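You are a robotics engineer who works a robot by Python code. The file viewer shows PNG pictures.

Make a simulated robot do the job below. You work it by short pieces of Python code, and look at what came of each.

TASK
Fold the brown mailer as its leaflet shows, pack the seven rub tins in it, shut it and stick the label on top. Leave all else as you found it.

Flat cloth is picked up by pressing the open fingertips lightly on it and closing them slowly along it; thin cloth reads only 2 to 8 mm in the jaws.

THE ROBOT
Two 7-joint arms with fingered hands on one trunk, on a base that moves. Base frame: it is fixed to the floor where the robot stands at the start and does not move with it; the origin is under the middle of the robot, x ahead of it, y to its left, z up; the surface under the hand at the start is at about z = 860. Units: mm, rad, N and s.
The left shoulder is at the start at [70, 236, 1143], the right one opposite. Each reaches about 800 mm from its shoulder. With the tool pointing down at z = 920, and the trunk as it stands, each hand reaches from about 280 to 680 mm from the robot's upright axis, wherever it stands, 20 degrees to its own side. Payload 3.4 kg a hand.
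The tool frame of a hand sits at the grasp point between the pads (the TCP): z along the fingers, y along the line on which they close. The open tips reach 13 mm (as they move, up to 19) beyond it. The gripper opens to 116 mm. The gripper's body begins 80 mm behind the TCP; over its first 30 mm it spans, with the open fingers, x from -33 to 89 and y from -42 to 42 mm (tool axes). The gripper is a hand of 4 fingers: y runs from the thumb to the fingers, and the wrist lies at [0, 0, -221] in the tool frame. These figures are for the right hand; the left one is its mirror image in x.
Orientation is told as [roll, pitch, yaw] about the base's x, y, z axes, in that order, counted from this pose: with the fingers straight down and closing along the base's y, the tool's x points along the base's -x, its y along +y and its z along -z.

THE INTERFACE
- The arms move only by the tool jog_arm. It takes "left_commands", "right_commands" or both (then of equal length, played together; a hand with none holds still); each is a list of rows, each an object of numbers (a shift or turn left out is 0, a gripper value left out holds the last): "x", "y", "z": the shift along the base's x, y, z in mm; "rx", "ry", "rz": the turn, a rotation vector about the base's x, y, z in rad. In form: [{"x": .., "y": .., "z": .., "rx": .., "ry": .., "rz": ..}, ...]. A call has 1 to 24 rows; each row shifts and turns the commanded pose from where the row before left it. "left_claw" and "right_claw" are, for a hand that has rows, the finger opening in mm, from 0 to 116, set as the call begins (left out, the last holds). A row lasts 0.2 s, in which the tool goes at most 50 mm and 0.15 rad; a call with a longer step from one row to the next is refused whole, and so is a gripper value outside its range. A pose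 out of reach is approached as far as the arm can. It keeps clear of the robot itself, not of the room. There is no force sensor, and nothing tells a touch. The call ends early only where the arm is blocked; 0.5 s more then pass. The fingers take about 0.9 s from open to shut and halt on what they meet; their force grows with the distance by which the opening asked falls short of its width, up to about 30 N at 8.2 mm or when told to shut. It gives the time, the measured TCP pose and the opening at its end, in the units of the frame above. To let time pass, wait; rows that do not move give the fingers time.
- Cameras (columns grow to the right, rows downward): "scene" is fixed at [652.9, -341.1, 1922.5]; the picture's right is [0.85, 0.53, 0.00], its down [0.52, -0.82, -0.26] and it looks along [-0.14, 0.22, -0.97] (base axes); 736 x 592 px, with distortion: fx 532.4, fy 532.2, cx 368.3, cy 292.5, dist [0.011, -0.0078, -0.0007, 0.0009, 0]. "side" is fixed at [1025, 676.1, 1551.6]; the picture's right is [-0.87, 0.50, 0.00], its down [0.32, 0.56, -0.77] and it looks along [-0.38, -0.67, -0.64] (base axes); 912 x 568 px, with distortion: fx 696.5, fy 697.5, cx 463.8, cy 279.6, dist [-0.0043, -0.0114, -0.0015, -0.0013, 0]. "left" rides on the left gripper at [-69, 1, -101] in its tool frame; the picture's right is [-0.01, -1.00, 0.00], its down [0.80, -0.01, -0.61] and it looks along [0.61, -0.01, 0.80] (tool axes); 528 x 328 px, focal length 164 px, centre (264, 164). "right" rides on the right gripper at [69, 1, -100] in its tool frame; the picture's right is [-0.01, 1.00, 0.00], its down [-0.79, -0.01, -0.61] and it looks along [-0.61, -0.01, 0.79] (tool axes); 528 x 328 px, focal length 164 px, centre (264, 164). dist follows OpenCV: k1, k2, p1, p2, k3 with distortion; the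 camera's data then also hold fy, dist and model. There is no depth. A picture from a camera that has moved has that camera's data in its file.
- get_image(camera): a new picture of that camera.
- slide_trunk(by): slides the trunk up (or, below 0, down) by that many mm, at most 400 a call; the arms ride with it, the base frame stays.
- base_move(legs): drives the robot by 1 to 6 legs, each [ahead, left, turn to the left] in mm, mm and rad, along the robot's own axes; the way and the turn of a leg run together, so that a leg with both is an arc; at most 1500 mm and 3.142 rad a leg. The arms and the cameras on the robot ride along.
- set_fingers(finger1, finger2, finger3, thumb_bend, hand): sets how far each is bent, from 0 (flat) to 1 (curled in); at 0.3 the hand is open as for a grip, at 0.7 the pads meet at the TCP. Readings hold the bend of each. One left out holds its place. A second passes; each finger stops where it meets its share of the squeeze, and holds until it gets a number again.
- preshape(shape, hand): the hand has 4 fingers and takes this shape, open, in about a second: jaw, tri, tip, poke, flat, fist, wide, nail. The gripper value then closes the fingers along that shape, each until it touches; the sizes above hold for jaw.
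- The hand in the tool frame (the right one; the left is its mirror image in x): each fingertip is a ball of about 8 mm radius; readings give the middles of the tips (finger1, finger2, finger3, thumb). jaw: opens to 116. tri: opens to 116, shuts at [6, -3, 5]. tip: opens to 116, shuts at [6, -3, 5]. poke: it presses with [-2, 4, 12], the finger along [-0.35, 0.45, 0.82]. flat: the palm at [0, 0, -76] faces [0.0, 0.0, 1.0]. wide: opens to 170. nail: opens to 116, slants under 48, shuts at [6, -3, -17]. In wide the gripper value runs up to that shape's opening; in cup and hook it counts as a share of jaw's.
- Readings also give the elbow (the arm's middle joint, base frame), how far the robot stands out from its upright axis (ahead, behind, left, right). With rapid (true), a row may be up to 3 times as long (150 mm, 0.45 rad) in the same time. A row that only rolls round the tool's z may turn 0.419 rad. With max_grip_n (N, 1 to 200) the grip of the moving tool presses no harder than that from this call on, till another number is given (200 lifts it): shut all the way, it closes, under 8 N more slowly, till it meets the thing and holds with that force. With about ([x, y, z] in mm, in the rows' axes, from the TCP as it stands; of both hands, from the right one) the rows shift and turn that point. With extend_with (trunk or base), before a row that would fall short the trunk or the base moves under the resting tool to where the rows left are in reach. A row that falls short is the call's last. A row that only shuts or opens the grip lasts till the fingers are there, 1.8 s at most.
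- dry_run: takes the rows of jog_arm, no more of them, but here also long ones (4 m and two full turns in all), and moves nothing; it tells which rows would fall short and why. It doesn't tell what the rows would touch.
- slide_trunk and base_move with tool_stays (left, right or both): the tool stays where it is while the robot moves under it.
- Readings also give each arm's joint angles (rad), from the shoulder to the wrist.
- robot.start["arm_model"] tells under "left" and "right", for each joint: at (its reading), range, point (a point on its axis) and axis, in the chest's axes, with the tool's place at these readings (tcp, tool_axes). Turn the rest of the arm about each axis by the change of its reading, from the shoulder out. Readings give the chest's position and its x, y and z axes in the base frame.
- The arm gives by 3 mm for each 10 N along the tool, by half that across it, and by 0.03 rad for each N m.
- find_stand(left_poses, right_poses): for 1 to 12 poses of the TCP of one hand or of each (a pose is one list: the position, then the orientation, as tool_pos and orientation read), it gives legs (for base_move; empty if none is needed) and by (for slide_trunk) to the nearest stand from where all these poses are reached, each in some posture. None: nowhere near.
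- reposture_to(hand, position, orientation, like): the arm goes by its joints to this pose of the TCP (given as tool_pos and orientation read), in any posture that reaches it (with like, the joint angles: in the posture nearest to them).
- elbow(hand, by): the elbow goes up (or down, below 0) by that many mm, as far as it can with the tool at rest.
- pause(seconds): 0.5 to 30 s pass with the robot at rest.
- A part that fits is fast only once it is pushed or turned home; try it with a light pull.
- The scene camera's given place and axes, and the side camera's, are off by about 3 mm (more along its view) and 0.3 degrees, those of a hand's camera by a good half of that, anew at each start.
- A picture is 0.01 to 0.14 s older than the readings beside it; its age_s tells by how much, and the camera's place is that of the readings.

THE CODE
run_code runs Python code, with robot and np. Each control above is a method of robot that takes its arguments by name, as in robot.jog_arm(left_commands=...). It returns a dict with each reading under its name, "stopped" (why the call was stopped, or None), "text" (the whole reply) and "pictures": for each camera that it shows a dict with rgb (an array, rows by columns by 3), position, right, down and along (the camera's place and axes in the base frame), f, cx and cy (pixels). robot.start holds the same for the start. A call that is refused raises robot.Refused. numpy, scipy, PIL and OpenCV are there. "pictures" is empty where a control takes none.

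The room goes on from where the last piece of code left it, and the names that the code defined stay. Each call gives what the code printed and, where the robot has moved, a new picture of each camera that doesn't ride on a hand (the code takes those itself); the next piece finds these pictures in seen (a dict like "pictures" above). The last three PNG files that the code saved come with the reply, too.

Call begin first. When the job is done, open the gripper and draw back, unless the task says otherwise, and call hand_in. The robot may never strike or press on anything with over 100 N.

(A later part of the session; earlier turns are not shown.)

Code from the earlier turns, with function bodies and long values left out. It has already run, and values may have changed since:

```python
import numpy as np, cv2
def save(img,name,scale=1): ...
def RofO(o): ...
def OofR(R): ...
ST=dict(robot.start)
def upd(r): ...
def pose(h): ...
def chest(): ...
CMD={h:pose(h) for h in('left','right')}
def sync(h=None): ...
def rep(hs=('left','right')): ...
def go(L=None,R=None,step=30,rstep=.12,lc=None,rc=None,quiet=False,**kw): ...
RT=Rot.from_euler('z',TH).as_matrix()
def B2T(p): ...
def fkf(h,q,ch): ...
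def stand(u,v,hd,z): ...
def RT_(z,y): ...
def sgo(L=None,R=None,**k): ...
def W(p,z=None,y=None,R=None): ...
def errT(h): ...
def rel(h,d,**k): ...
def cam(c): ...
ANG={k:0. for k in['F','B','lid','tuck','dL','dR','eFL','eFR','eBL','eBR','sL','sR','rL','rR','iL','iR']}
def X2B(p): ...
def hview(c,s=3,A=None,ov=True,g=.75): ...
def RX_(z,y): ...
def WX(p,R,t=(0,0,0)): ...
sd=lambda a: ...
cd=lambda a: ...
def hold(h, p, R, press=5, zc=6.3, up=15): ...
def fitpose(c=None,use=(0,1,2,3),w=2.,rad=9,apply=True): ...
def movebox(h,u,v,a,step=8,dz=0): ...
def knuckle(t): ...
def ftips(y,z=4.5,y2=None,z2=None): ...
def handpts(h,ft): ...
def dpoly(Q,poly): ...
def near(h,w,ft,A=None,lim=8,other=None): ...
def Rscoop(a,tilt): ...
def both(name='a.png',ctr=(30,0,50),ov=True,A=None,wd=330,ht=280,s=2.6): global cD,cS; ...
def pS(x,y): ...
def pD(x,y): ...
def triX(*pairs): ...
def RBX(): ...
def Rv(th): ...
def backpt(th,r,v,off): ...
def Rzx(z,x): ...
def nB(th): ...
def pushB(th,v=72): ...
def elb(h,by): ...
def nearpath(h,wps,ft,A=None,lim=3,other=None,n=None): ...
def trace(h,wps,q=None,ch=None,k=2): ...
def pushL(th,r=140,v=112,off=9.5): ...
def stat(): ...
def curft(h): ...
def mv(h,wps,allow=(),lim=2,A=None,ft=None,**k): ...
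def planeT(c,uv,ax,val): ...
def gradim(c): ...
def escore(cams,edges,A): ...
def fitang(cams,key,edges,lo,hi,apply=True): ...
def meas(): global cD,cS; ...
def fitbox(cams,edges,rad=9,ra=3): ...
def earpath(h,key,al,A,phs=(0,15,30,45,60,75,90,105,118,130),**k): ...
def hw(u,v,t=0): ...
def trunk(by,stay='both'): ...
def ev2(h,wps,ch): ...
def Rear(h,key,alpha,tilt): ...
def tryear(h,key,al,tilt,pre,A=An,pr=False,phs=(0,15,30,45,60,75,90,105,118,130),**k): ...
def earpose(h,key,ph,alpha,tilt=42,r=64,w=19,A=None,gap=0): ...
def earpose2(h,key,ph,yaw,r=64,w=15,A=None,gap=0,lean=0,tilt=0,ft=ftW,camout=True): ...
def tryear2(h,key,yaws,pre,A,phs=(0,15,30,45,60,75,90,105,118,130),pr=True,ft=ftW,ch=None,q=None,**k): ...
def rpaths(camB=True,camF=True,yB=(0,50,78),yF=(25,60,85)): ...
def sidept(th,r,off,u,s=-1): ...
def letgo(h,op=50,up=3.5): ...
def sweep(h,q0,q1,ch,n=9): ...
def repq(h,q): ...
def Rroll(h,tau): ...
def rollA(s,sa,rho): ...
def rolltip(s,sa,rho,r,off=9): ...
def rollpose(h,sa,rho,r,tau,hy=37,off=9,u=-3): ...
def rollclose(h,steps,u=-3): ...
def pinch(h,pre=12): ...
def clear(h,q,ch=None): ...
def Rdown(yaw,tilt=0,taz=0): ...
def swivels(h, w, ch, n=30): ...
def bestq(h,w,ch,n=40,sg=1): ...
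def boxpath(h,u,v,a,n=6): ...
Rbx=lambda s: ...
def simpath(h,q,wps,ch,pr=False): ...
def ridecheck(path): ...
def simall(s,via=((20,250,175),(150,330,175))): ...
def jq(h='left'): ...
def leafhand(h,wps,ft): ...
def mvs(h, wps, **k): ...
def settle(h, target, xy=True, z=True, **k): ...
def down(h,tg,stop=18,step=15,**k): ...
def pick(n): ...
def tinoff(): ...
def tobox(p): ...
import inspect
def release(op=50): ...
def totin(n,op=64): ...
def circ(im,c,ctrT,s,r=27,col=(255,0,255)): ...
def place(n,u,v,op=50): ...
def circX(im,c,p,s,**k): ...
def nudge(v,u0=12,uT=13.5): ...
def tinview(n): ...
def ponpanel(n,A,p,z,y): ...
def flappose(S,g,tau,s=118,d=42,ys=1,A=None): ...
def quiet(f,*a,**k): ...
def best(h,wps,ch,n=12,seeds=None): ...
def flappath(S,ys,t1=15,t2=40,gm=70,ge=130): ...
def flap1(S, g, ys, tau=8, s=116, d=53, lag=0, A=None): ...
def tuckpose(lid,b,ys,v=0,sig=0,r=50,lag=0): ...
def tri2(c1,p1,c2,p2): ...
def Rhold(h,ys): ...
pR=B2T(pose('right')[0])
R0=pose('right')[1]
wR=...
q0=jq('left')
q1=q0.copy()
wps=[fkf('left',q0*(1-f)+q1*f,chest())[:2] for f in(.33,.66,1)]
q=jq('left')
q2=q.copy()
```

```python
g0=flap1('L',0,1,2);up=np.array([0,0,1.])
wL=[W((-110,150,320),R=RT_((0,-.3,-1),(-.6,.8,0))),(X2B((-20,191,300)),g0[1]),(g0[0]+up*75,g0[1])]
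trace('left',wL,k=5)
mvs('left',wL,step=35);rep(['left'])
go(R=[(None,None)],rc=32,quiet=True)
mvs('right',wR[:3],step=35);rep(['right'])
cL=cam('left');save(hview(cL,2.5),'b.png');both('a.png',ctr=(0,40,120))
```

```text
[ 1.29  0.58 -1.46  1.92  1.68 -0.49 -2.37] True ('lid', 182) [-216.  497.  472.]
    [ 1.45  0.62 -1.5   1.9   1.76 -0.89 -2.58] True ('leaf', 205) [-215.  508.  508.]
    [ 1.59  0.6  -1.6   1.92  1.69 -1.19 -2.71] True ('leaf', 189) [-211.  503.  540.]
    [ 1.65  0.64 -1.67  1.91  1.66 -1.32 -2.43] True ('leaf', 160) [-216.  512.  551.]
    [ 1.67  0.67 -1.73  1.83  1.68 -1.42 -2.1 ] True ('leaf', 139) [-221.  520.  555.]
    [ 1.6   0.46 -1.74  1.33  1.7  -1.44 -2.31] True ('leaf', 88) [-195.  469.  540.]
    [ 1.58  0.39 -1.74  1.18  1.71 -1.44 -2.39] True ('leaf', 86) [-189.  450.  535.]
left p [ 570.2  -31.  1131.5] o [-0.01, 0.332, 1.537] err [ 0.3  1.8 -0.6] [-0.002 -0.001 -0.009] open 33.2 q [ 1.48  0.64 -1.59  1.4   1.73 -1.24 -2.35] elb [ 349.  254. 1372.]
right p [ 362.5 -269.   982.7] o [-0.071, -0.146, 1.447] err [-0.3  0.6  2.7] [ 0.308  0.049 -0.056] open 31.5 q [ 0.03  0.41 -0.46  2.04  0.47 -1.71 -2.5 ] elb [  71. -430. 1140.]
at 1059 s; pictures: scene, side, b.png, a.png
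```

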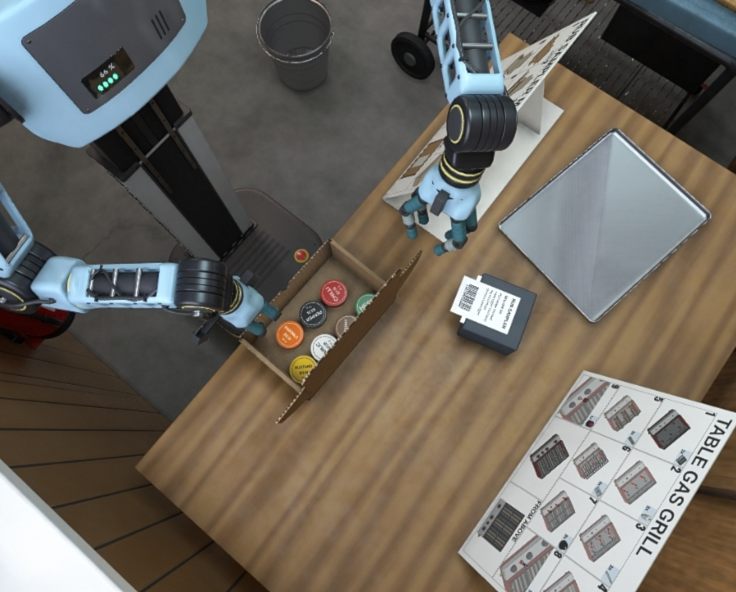

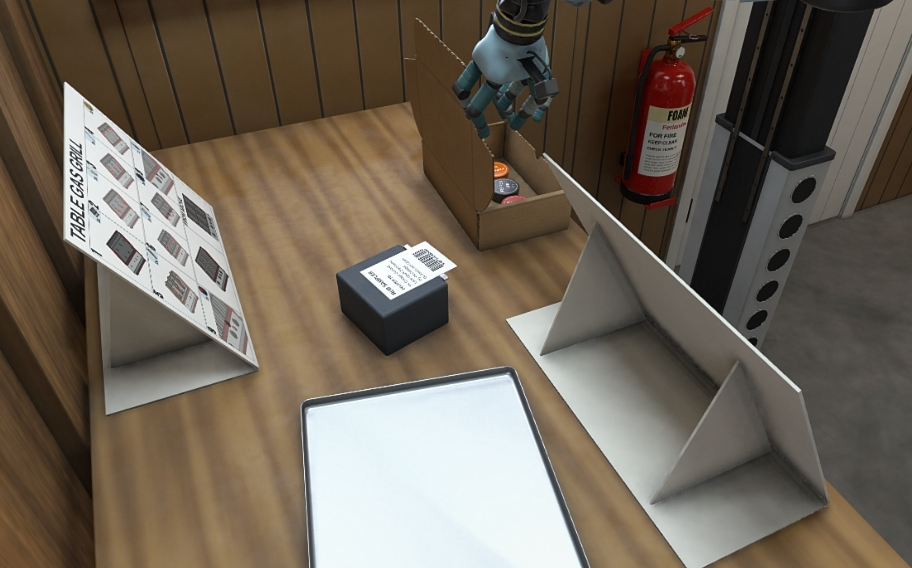

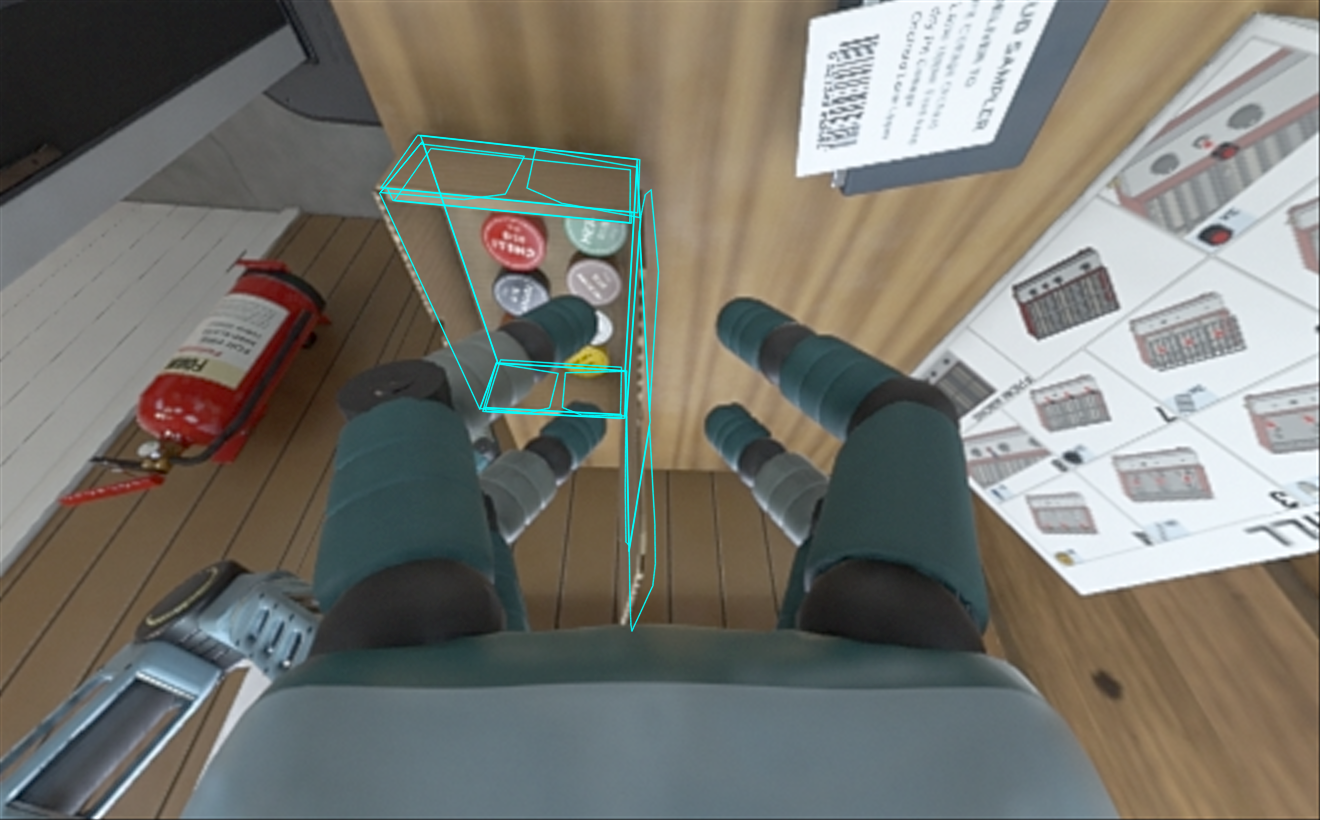

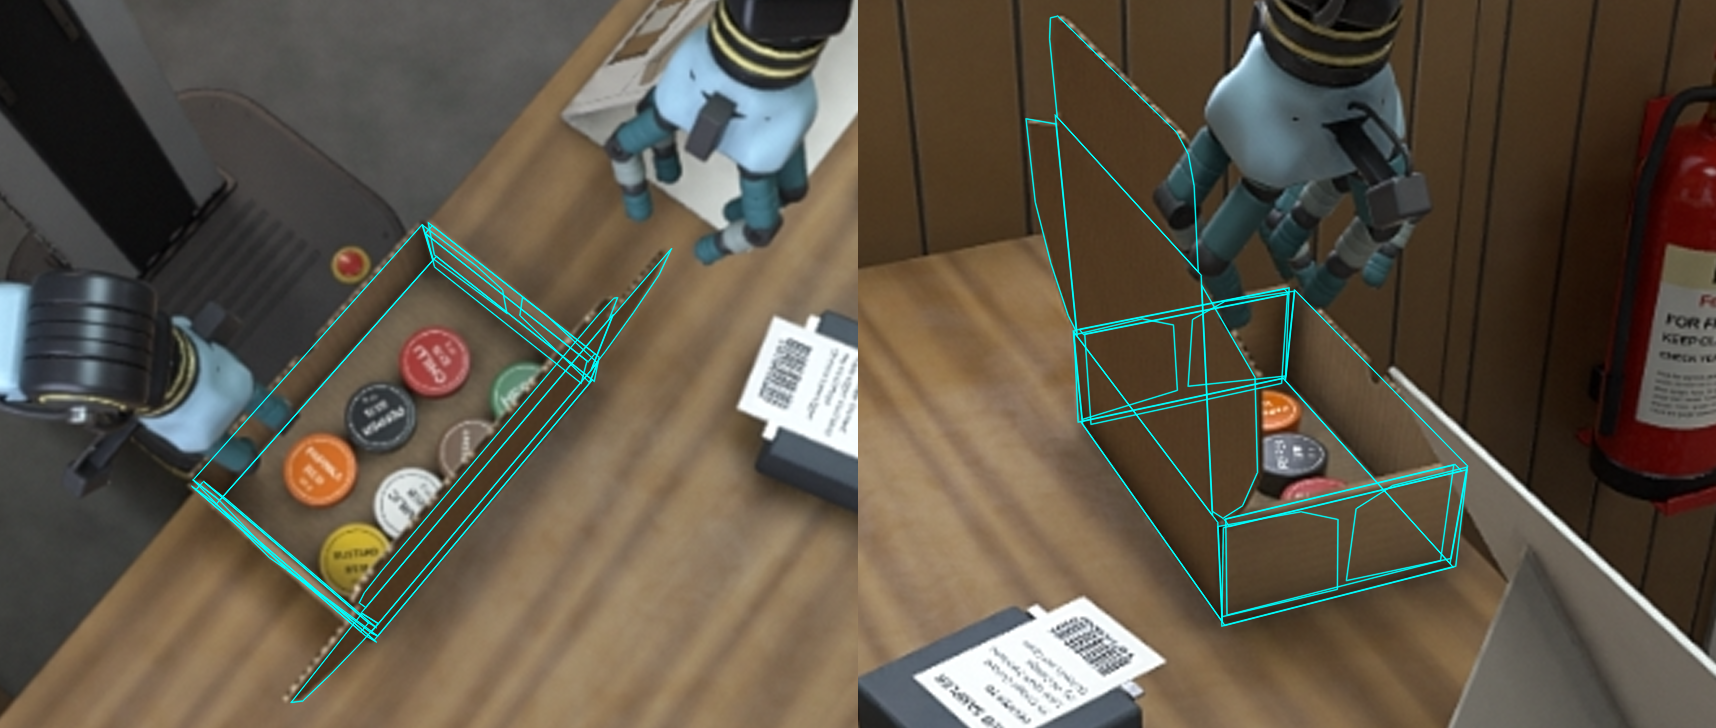

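```python
print(np.round(RT.T@g0[1],3));print(np.round(RT.T@CMD['left'][1],3));print(np.round(RT.T@pose('left')[1],3))
print(np.round(RT.T@fkf('left',jq('left'),chest())[1],3))
print(np.round(RT.T@CMD['right'][1],3));print(np.round(RT.T@pose('right')[1],3))
print(ST['text'][:1500])
```

```text
[[-0.021 -0.998 -0.053]
 [-0.999  0.023 -0.034]
 [ 0.035  0.052 -0.998]]
[[-0.021 -0.998 -0.053]
 [-0.999  0.023 -0.034]
 [ 0.035  0.052 -0.998]]
[[-0.028 -0.998 -0.051]
 [-0.999  0.03  -0.036]
 [ 0.037  0.049 -0.998]]
[[ 0.066 -0.997  0.039]
 [-0.943 -0.075 -0.324]
 [ 0.326 -0.015 -0.945]]
[[-0.022 -0.997  0.072]
 [-0.989  0.033  0.146]
 [-0.148 -0.068 -0.987]]
[[-0.1   -0.995  0.012]
 [-0.897  0.095  0.431]
 [-0.43   0.033 -0.902]]
t: 1058.7
left_tool_pos: [570.4, -30.8, 1131.6]
left_orientation: [-0.012, 0.332, 1.538]
left_opening: 33.2
left_shape: jaw
left_bend: [0.59, 0.59, 0.59, 0.58]
left_fingertips: [[-19.2, 23.7, 3.1], [19.2, 23.7, 4.7], [19.2, -24.5, 5.0], [-18.3, -24.5, 3.8]]
left_joint angles: [1.473, 0.646, -1.59, 1.405, 1.726, -1.229, -2.351]
left_elbow: [347.4, 252.8, 1370.2]
right_tool_pos: [362.5, -269.0, 982.7]
right_orientation: [-0.071, -0.146, 1.447]
right_opening: 31.5
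right_shape: jaw
right_bend: [0.59, 0.59, 0.59, 0.59]
right_fingertips: [[18.3, 23.4, 5.6], [-19.1, 23.6, 4.2], [-19.3, -23.9, 4.7], [19.4, -24.7, 5.0]]
right_joint angles: [0.026, 0.407, -0.459, 2.044, 0.469, -1.712, -2.501]
right_elbow: [71.3, -429.8, 1139.7]
right joints allow a turn about the tool's z of: [1.92, -0.873]
trunk travel left (down, up): [-903.0, 37.0]
robot x, y, heading: [7.5, -87.1, -0.109]
stands out: [615.0, 263.0, 444.0, 402.0]
chest position: [9.6, -90.3, 1395.0]
chest axes: [[0.9942, -0.1073, -0.0028], [0.1073, 0.9942, -0.0002], [0.0028, -0.0001, 1.0]]
at 1059 s; pictures: none, as the robot has not moved
```

```python
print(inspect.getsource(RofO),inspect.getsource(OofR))
R0=np.diag([-1.,1,-1])
import types,dis
used={}
def gl(co):
    s={i.argval for i in dis.get_instructions(co) if i.opname=='LOAD_GLOBAL'}
    for k in co.co_consts:
        if isinstance(k,types.CodeType): s|=gl(k)
    return s
G=globals()
for n_,f_ in list(G.items()):
    if isinstance(f_,types.FunctionType) and f_.__globals__ is G:
        for x_ in gl(f_.__code__):
            if x_ in G and not callable(G[x_]) and not isinstance(G[x_],types.ModuleType): used.setdefault(x_,[]).append(n_)
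print({k:v[:4] for k,v in used.items()})
print(sorted(n_ for n_,f_ in G.items() if isinstance(f_,types.FunctionType)))
print(np.round(RT.T@pose('left')[1],3));rep()
sync('left')
```

```text
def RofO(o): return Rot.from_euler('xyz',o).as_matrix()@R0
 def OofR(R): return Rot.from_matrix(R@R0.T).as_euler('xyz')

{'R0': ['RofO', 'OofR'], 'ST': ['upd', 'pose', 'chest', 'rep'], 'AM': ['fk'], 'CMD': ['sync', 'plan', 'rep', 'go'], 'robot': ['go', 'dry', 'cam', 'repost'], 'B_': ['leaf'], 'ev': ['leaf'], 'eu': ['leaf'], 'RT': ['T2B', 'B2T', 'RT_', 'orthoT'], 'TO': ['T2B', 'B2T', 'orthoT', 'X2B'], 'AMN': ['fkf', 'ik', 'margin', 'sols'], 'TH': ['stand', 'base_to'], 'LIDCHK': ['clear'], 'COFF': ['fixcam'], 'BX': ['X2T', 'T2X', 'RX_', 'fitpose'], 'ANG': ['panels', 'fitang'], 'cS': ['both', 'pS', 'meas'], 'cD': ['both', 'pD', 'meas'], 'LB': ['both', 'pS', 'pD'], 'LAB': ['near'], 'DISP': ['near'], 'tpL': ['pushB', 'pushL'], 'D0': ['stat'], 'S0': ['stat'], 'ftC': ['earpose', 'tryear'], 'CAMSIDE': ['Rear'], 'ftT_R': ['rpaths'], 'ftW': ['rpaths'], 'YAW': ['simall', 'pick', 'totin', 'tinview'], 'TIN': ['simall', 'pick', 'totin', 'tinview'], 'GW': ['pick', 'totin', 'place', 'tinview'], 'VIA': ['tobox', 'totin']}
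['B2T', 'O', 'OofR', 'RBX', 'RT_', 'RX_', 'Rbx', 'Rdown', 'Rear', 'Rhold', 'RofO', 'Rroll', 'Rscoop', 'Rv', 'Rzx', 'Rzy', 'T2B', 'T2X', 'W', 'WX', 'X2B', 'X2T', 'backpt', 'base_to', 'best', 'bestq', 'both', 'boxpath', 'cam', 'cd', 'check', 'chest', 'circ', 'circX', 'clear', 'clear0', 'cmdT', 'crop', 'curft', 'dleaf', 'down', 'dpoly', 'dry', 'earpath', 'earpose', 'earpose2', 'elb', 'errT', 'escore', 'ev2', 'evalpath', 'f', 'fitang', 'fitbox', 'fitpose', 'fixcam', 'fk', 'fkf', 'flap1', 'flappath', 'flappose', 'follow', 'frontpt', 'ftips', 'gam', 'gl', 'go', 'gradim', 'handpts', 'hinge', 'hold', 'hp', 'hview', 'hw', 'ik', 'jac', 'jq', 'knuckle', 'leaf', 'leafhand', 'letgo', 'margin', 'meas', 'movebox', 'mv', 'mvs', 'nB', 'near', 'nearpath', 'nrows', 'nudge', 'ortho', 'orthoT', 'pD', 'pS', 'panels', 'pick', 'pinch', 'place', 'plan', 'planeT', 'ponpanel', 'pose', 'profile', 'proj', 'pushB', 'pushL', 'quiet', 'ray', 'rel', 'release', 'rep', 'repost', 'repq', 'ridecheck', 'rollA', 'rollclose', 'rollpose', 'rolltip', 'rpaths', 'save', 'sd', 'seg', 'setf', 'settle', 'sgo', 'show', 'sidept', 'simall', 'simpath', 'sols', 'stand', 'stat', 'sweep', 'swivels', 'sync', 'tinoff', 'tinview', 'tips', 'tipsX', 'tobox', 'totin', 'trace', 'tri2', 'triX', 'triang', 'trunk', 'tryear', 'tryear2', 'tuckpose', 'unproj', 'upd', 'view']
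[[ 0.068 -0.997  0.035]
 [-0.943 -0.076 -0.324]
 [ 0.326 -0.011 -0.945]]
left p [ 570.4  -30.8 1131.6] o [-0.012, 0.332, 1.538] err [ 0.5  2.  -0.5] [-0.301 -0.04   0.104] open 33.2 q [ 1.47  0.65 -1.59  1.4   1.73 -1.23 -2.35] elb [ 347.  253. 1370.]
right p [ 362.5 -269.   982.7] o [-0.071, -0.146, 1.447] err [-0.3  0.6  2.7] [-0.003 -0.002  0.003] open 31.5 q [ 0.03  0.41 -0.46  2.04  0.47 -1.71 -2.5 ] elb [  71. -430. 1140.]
at 1059 s; pictures: none, as the robot has not moved
```

```python
mvs('left',[(g0[0]+up*75,g0[1]),(g0[0]+up*40,g0[1])],step=20);rep(['left'])
Rh=Rhold('right',-1)
mv('right',[WX((-85,-55,88),Rh)],step=15);
cL=cam('left');cR=cam('right');save(np.vstack([hview(cL,2.2),hview(cR,2.2)]),'b.png');both('a.png',ctr=(0,40,120))
```

```text
left p [ 567.7  -34.7 1095.1] o [0.056, 0.036, 1.447] err [-2.2 -1.9 -2. ] [-0.001  0.004  0.002] open 33.2 q [ 1.5   0.4  -1.71  1.18  1.63 -1.4  -2.38] elb [ 371.  187. 1374.]
right p [ 362.3 -255.3  949.1] o [-0.072, -0.15, 1.447] err [-1.5 -0.7  1.1] [ 0.001 -0.003  0.003] open 31.5 q [ 0.02  0.37 -0.51  1.95  0.42 -1.62 -2.51] elb [  71. -419. 1136.]
at 1062 s; pictures: scene, side, b.png, a.png
```

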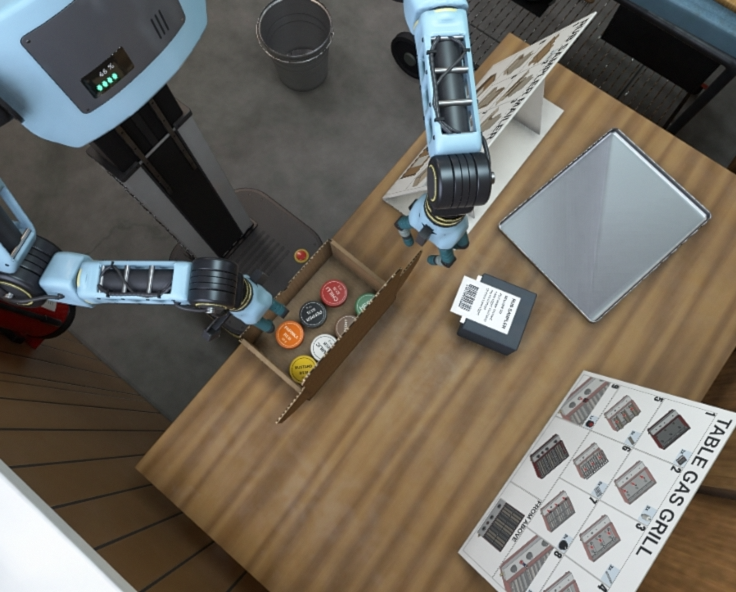

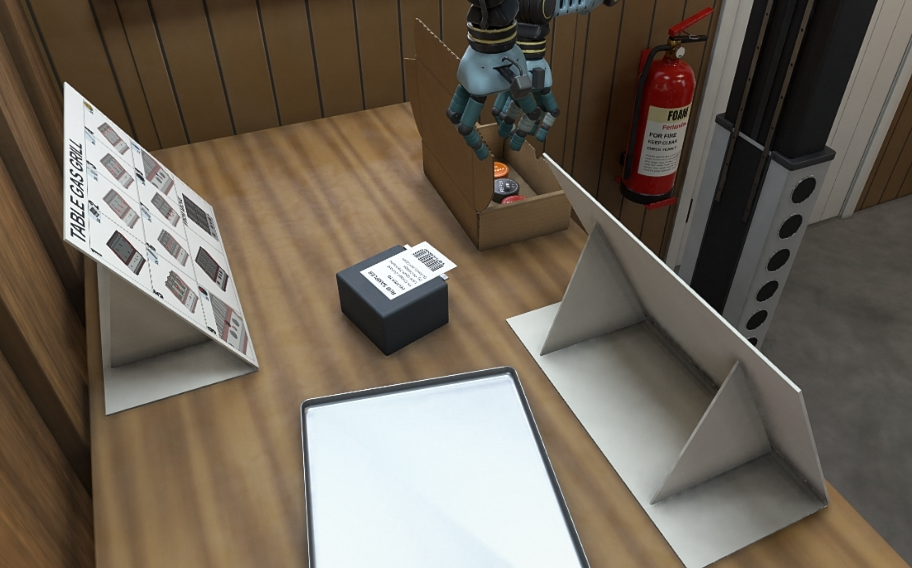

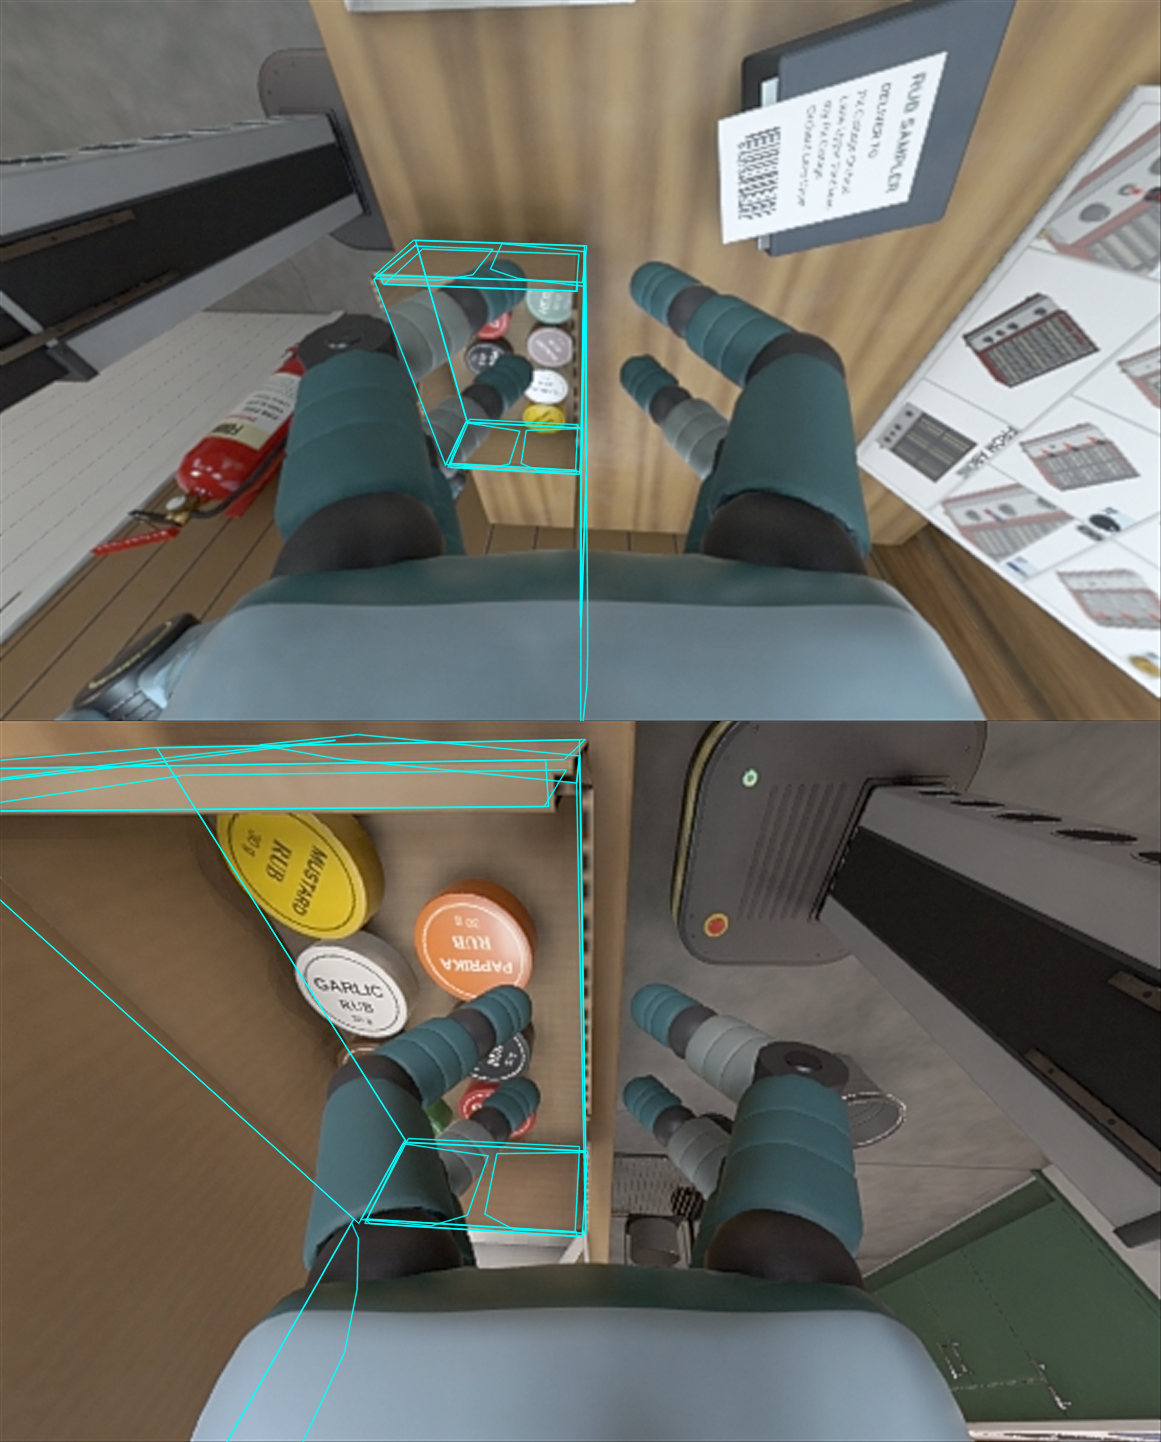

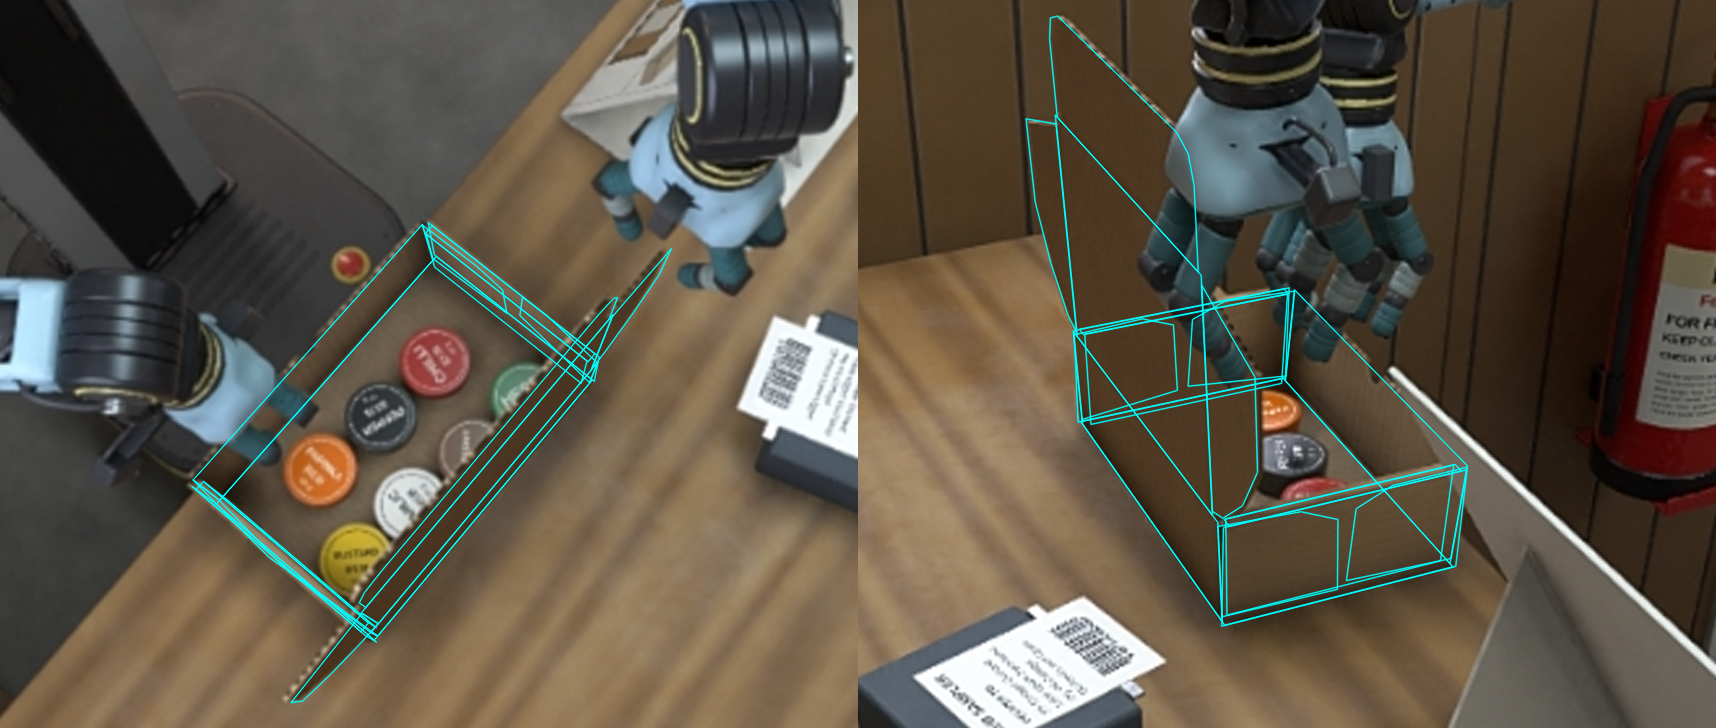

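```python
ANG['lid']=1
mv('right',[WX((-84,-55,50),Rh)],step=10,quiet=True,allow=('F-',))
pinch('right',12);rel('right',(0,0,-5),step=3,quiet=True);print('hold',ST['right_opening'],np.round(errT('right'),1))
e=pose('left')[0]-CMD['left'][0];CMD['left']=(CMD['left'][0]+.7*e,CMD['left'][1])
fp=lambda g:flap1('L',g,1,2,lag=g*.06)
mv('left',[fp(0)],step=10,quiet=True,allow=('dL',));print('left err',np.round(errT('left'),1))
pinch('left',10);print(np.round(np.array(ST['left_fingertips']),1).tolist())
both('b.png',ctr=(0,40,120))
LIDCHK=False
sgo(L=[fp(g) for g in range(10,61,10)],step=8,rstep=.1);print(np.round(np.array(ST['left_fingertips']),1).tolist())
both('a.png',ctr=(0,40,120),A={'dL':60})
```

```text
hold 0.1 [-1.2 -1.3  6.1]
left err [-2.2 -1.3  0.6]
[[-19.6, 5.1, 4.3], [19.1, 7.2, 3.3], [20.2, -4.7, 4.6], [-18.3, -3.8, 2.4]]
left p [ 502.1  -60.1 1059.8] o [0.021, 0.004, 2.437] err [ 0.1 -0.6  0.5] [-0.     0.002  0.009] open 0.6 q [ 1.47  0.45 -1.79  1.51  1.51 -1.29 -1.1 ] elb [ 366.  205. 1364.]
[[-19.6, 5.1, 4.3], [19.1, 7.2, 3.3], [18.5, -6.2, 3.7], [-18.3, -3.8, 2.4]]
at 1076 s; pictures: scene, side, b.png, a.png
```

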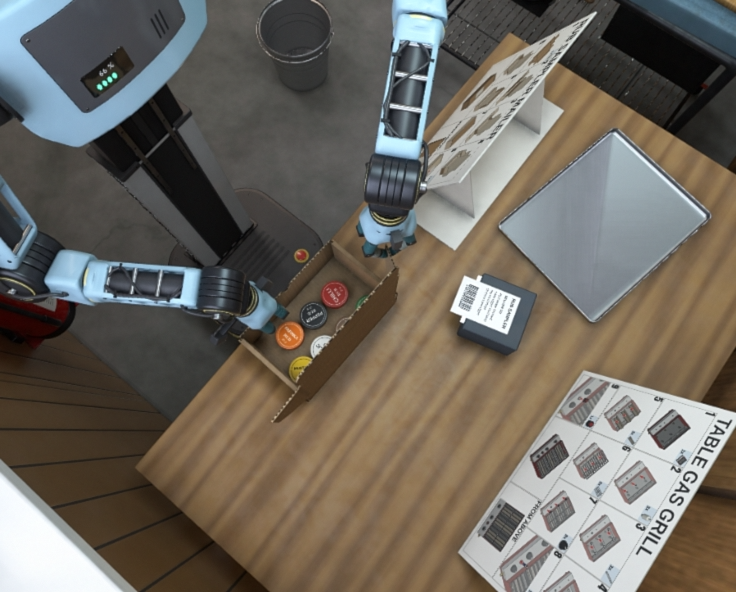

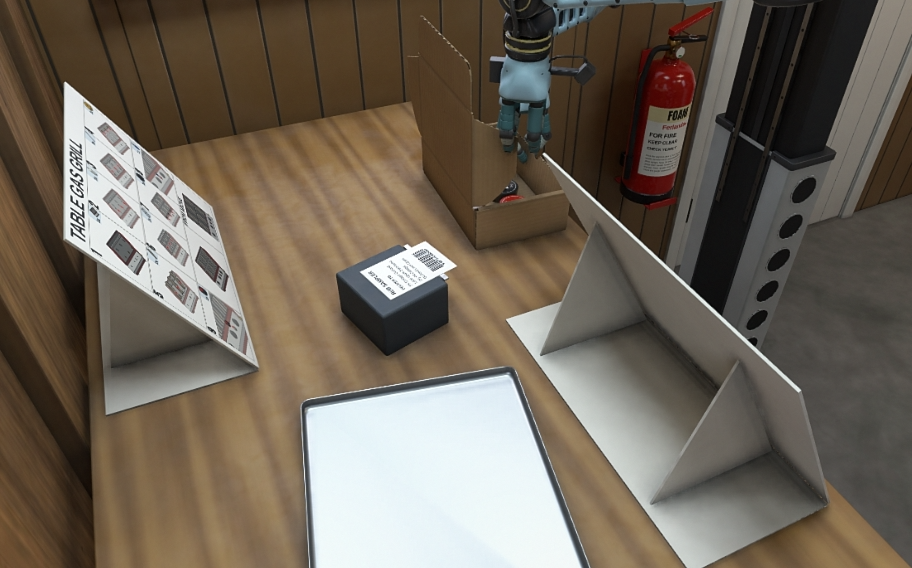

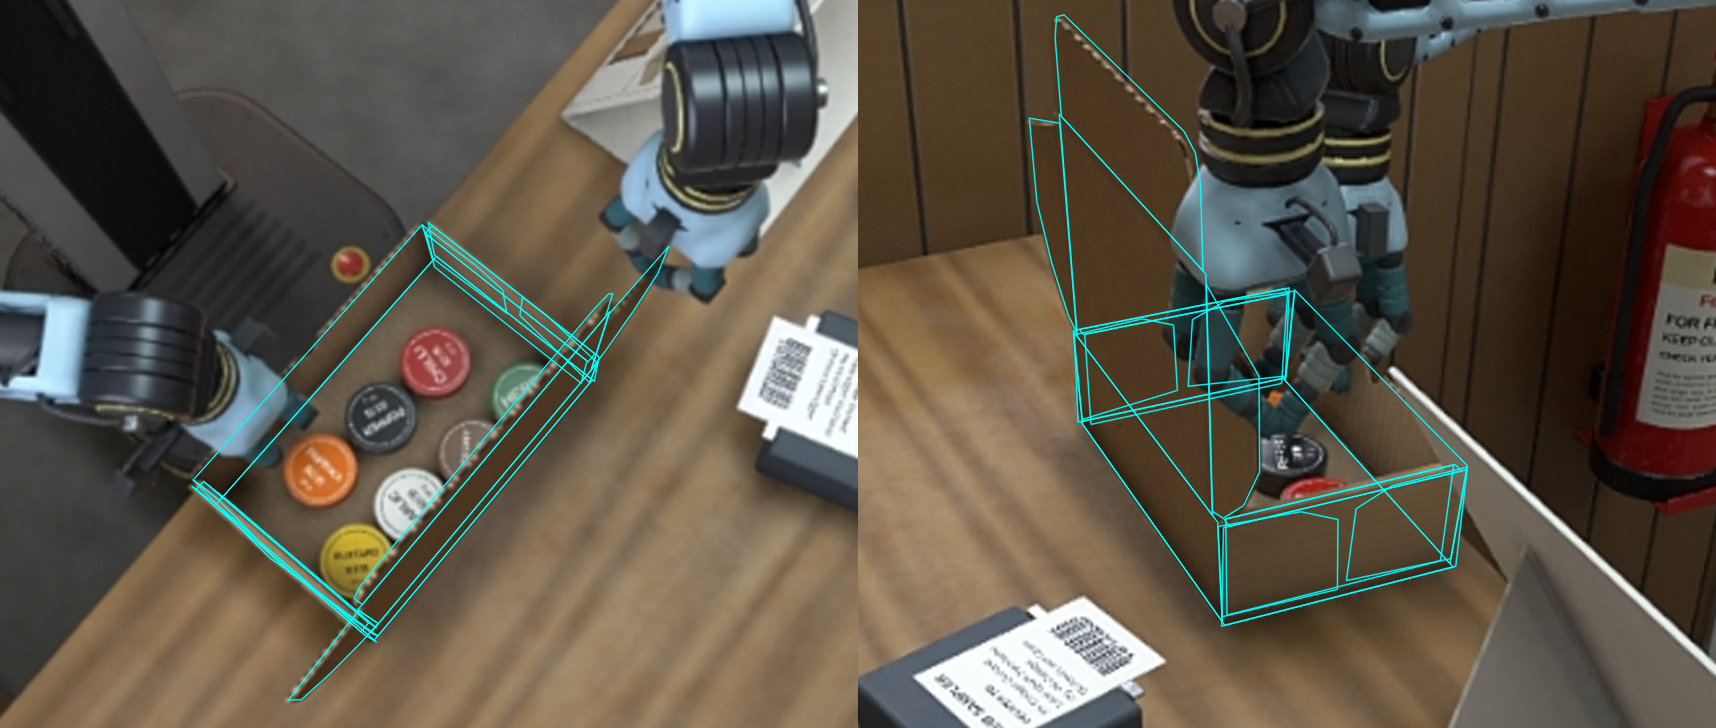

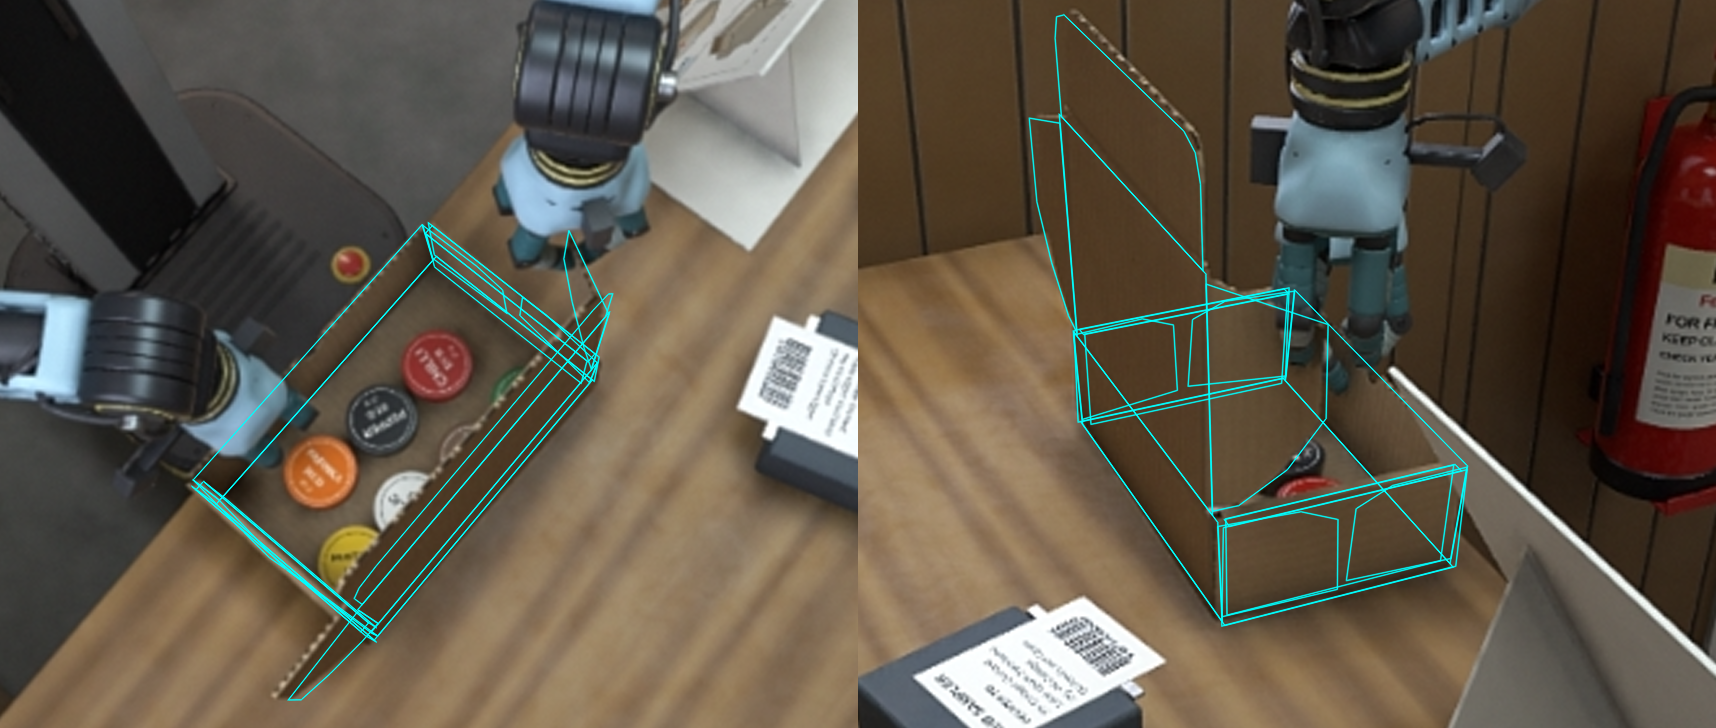

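```python
fp=lambda g:(flap1('L',g,1,2,lag=g*.06)[0]-up*1.5,flap1('L',g,1,2,lag=g*.06)[1])
print(quiet(nearpath,'left',[fp(g) for g in(90,125)],curft('left'),{'dL':0},-5,(CMD['right'],curft('right'))))
sgo(L=[fp(g) for g in range(70,101,10)],step=8,rstep=.1)
both('b.png',ctr=(0,40,120),A={'dL':100})
sgo(L=[fp(g) for g in(110,118,126)],step=8,rstep=.1);print(np.round(np.array(ST['left_fingertips']),1).tolist())
both('a.png',ctr=(0,40,120),A={'dL':126});cL=cam('left');save(hview(cL,2.5,A={'dL':126}),'c.png')
```

```text
{}
left p [ 487.2 -105.6 1057.6] o [-0.004, -0.007, 3.089] err [ 0.6 -0.1 -0.5] [0.002 0.007 0.005] open 0.7 q [ 1.43  0.31 -1.75  1.45  1.47 -1.34 -0.35] elb [ 371.  166. 1357.]
left p [ 494.9 -138.2 1058.5] o [-0.018, 0.005, -2.763] err [ 0.6 -1.7  0.8] [ 0.002 -0.     0.01 ] open 0.7 q [ 1.43  0.18 -1.74  1.3   1.48 -1.36  0.06] elb [ 371.  128. 1353.]
[[-19.6, 5.1, 4.3], [19.1, 7.2, 3.3], [18.5, -6.2, 3.7], [-18.3, -3.8, 2.4]]
at 1080 s; pictures: scene, side, b.png, a.png, c.png
```

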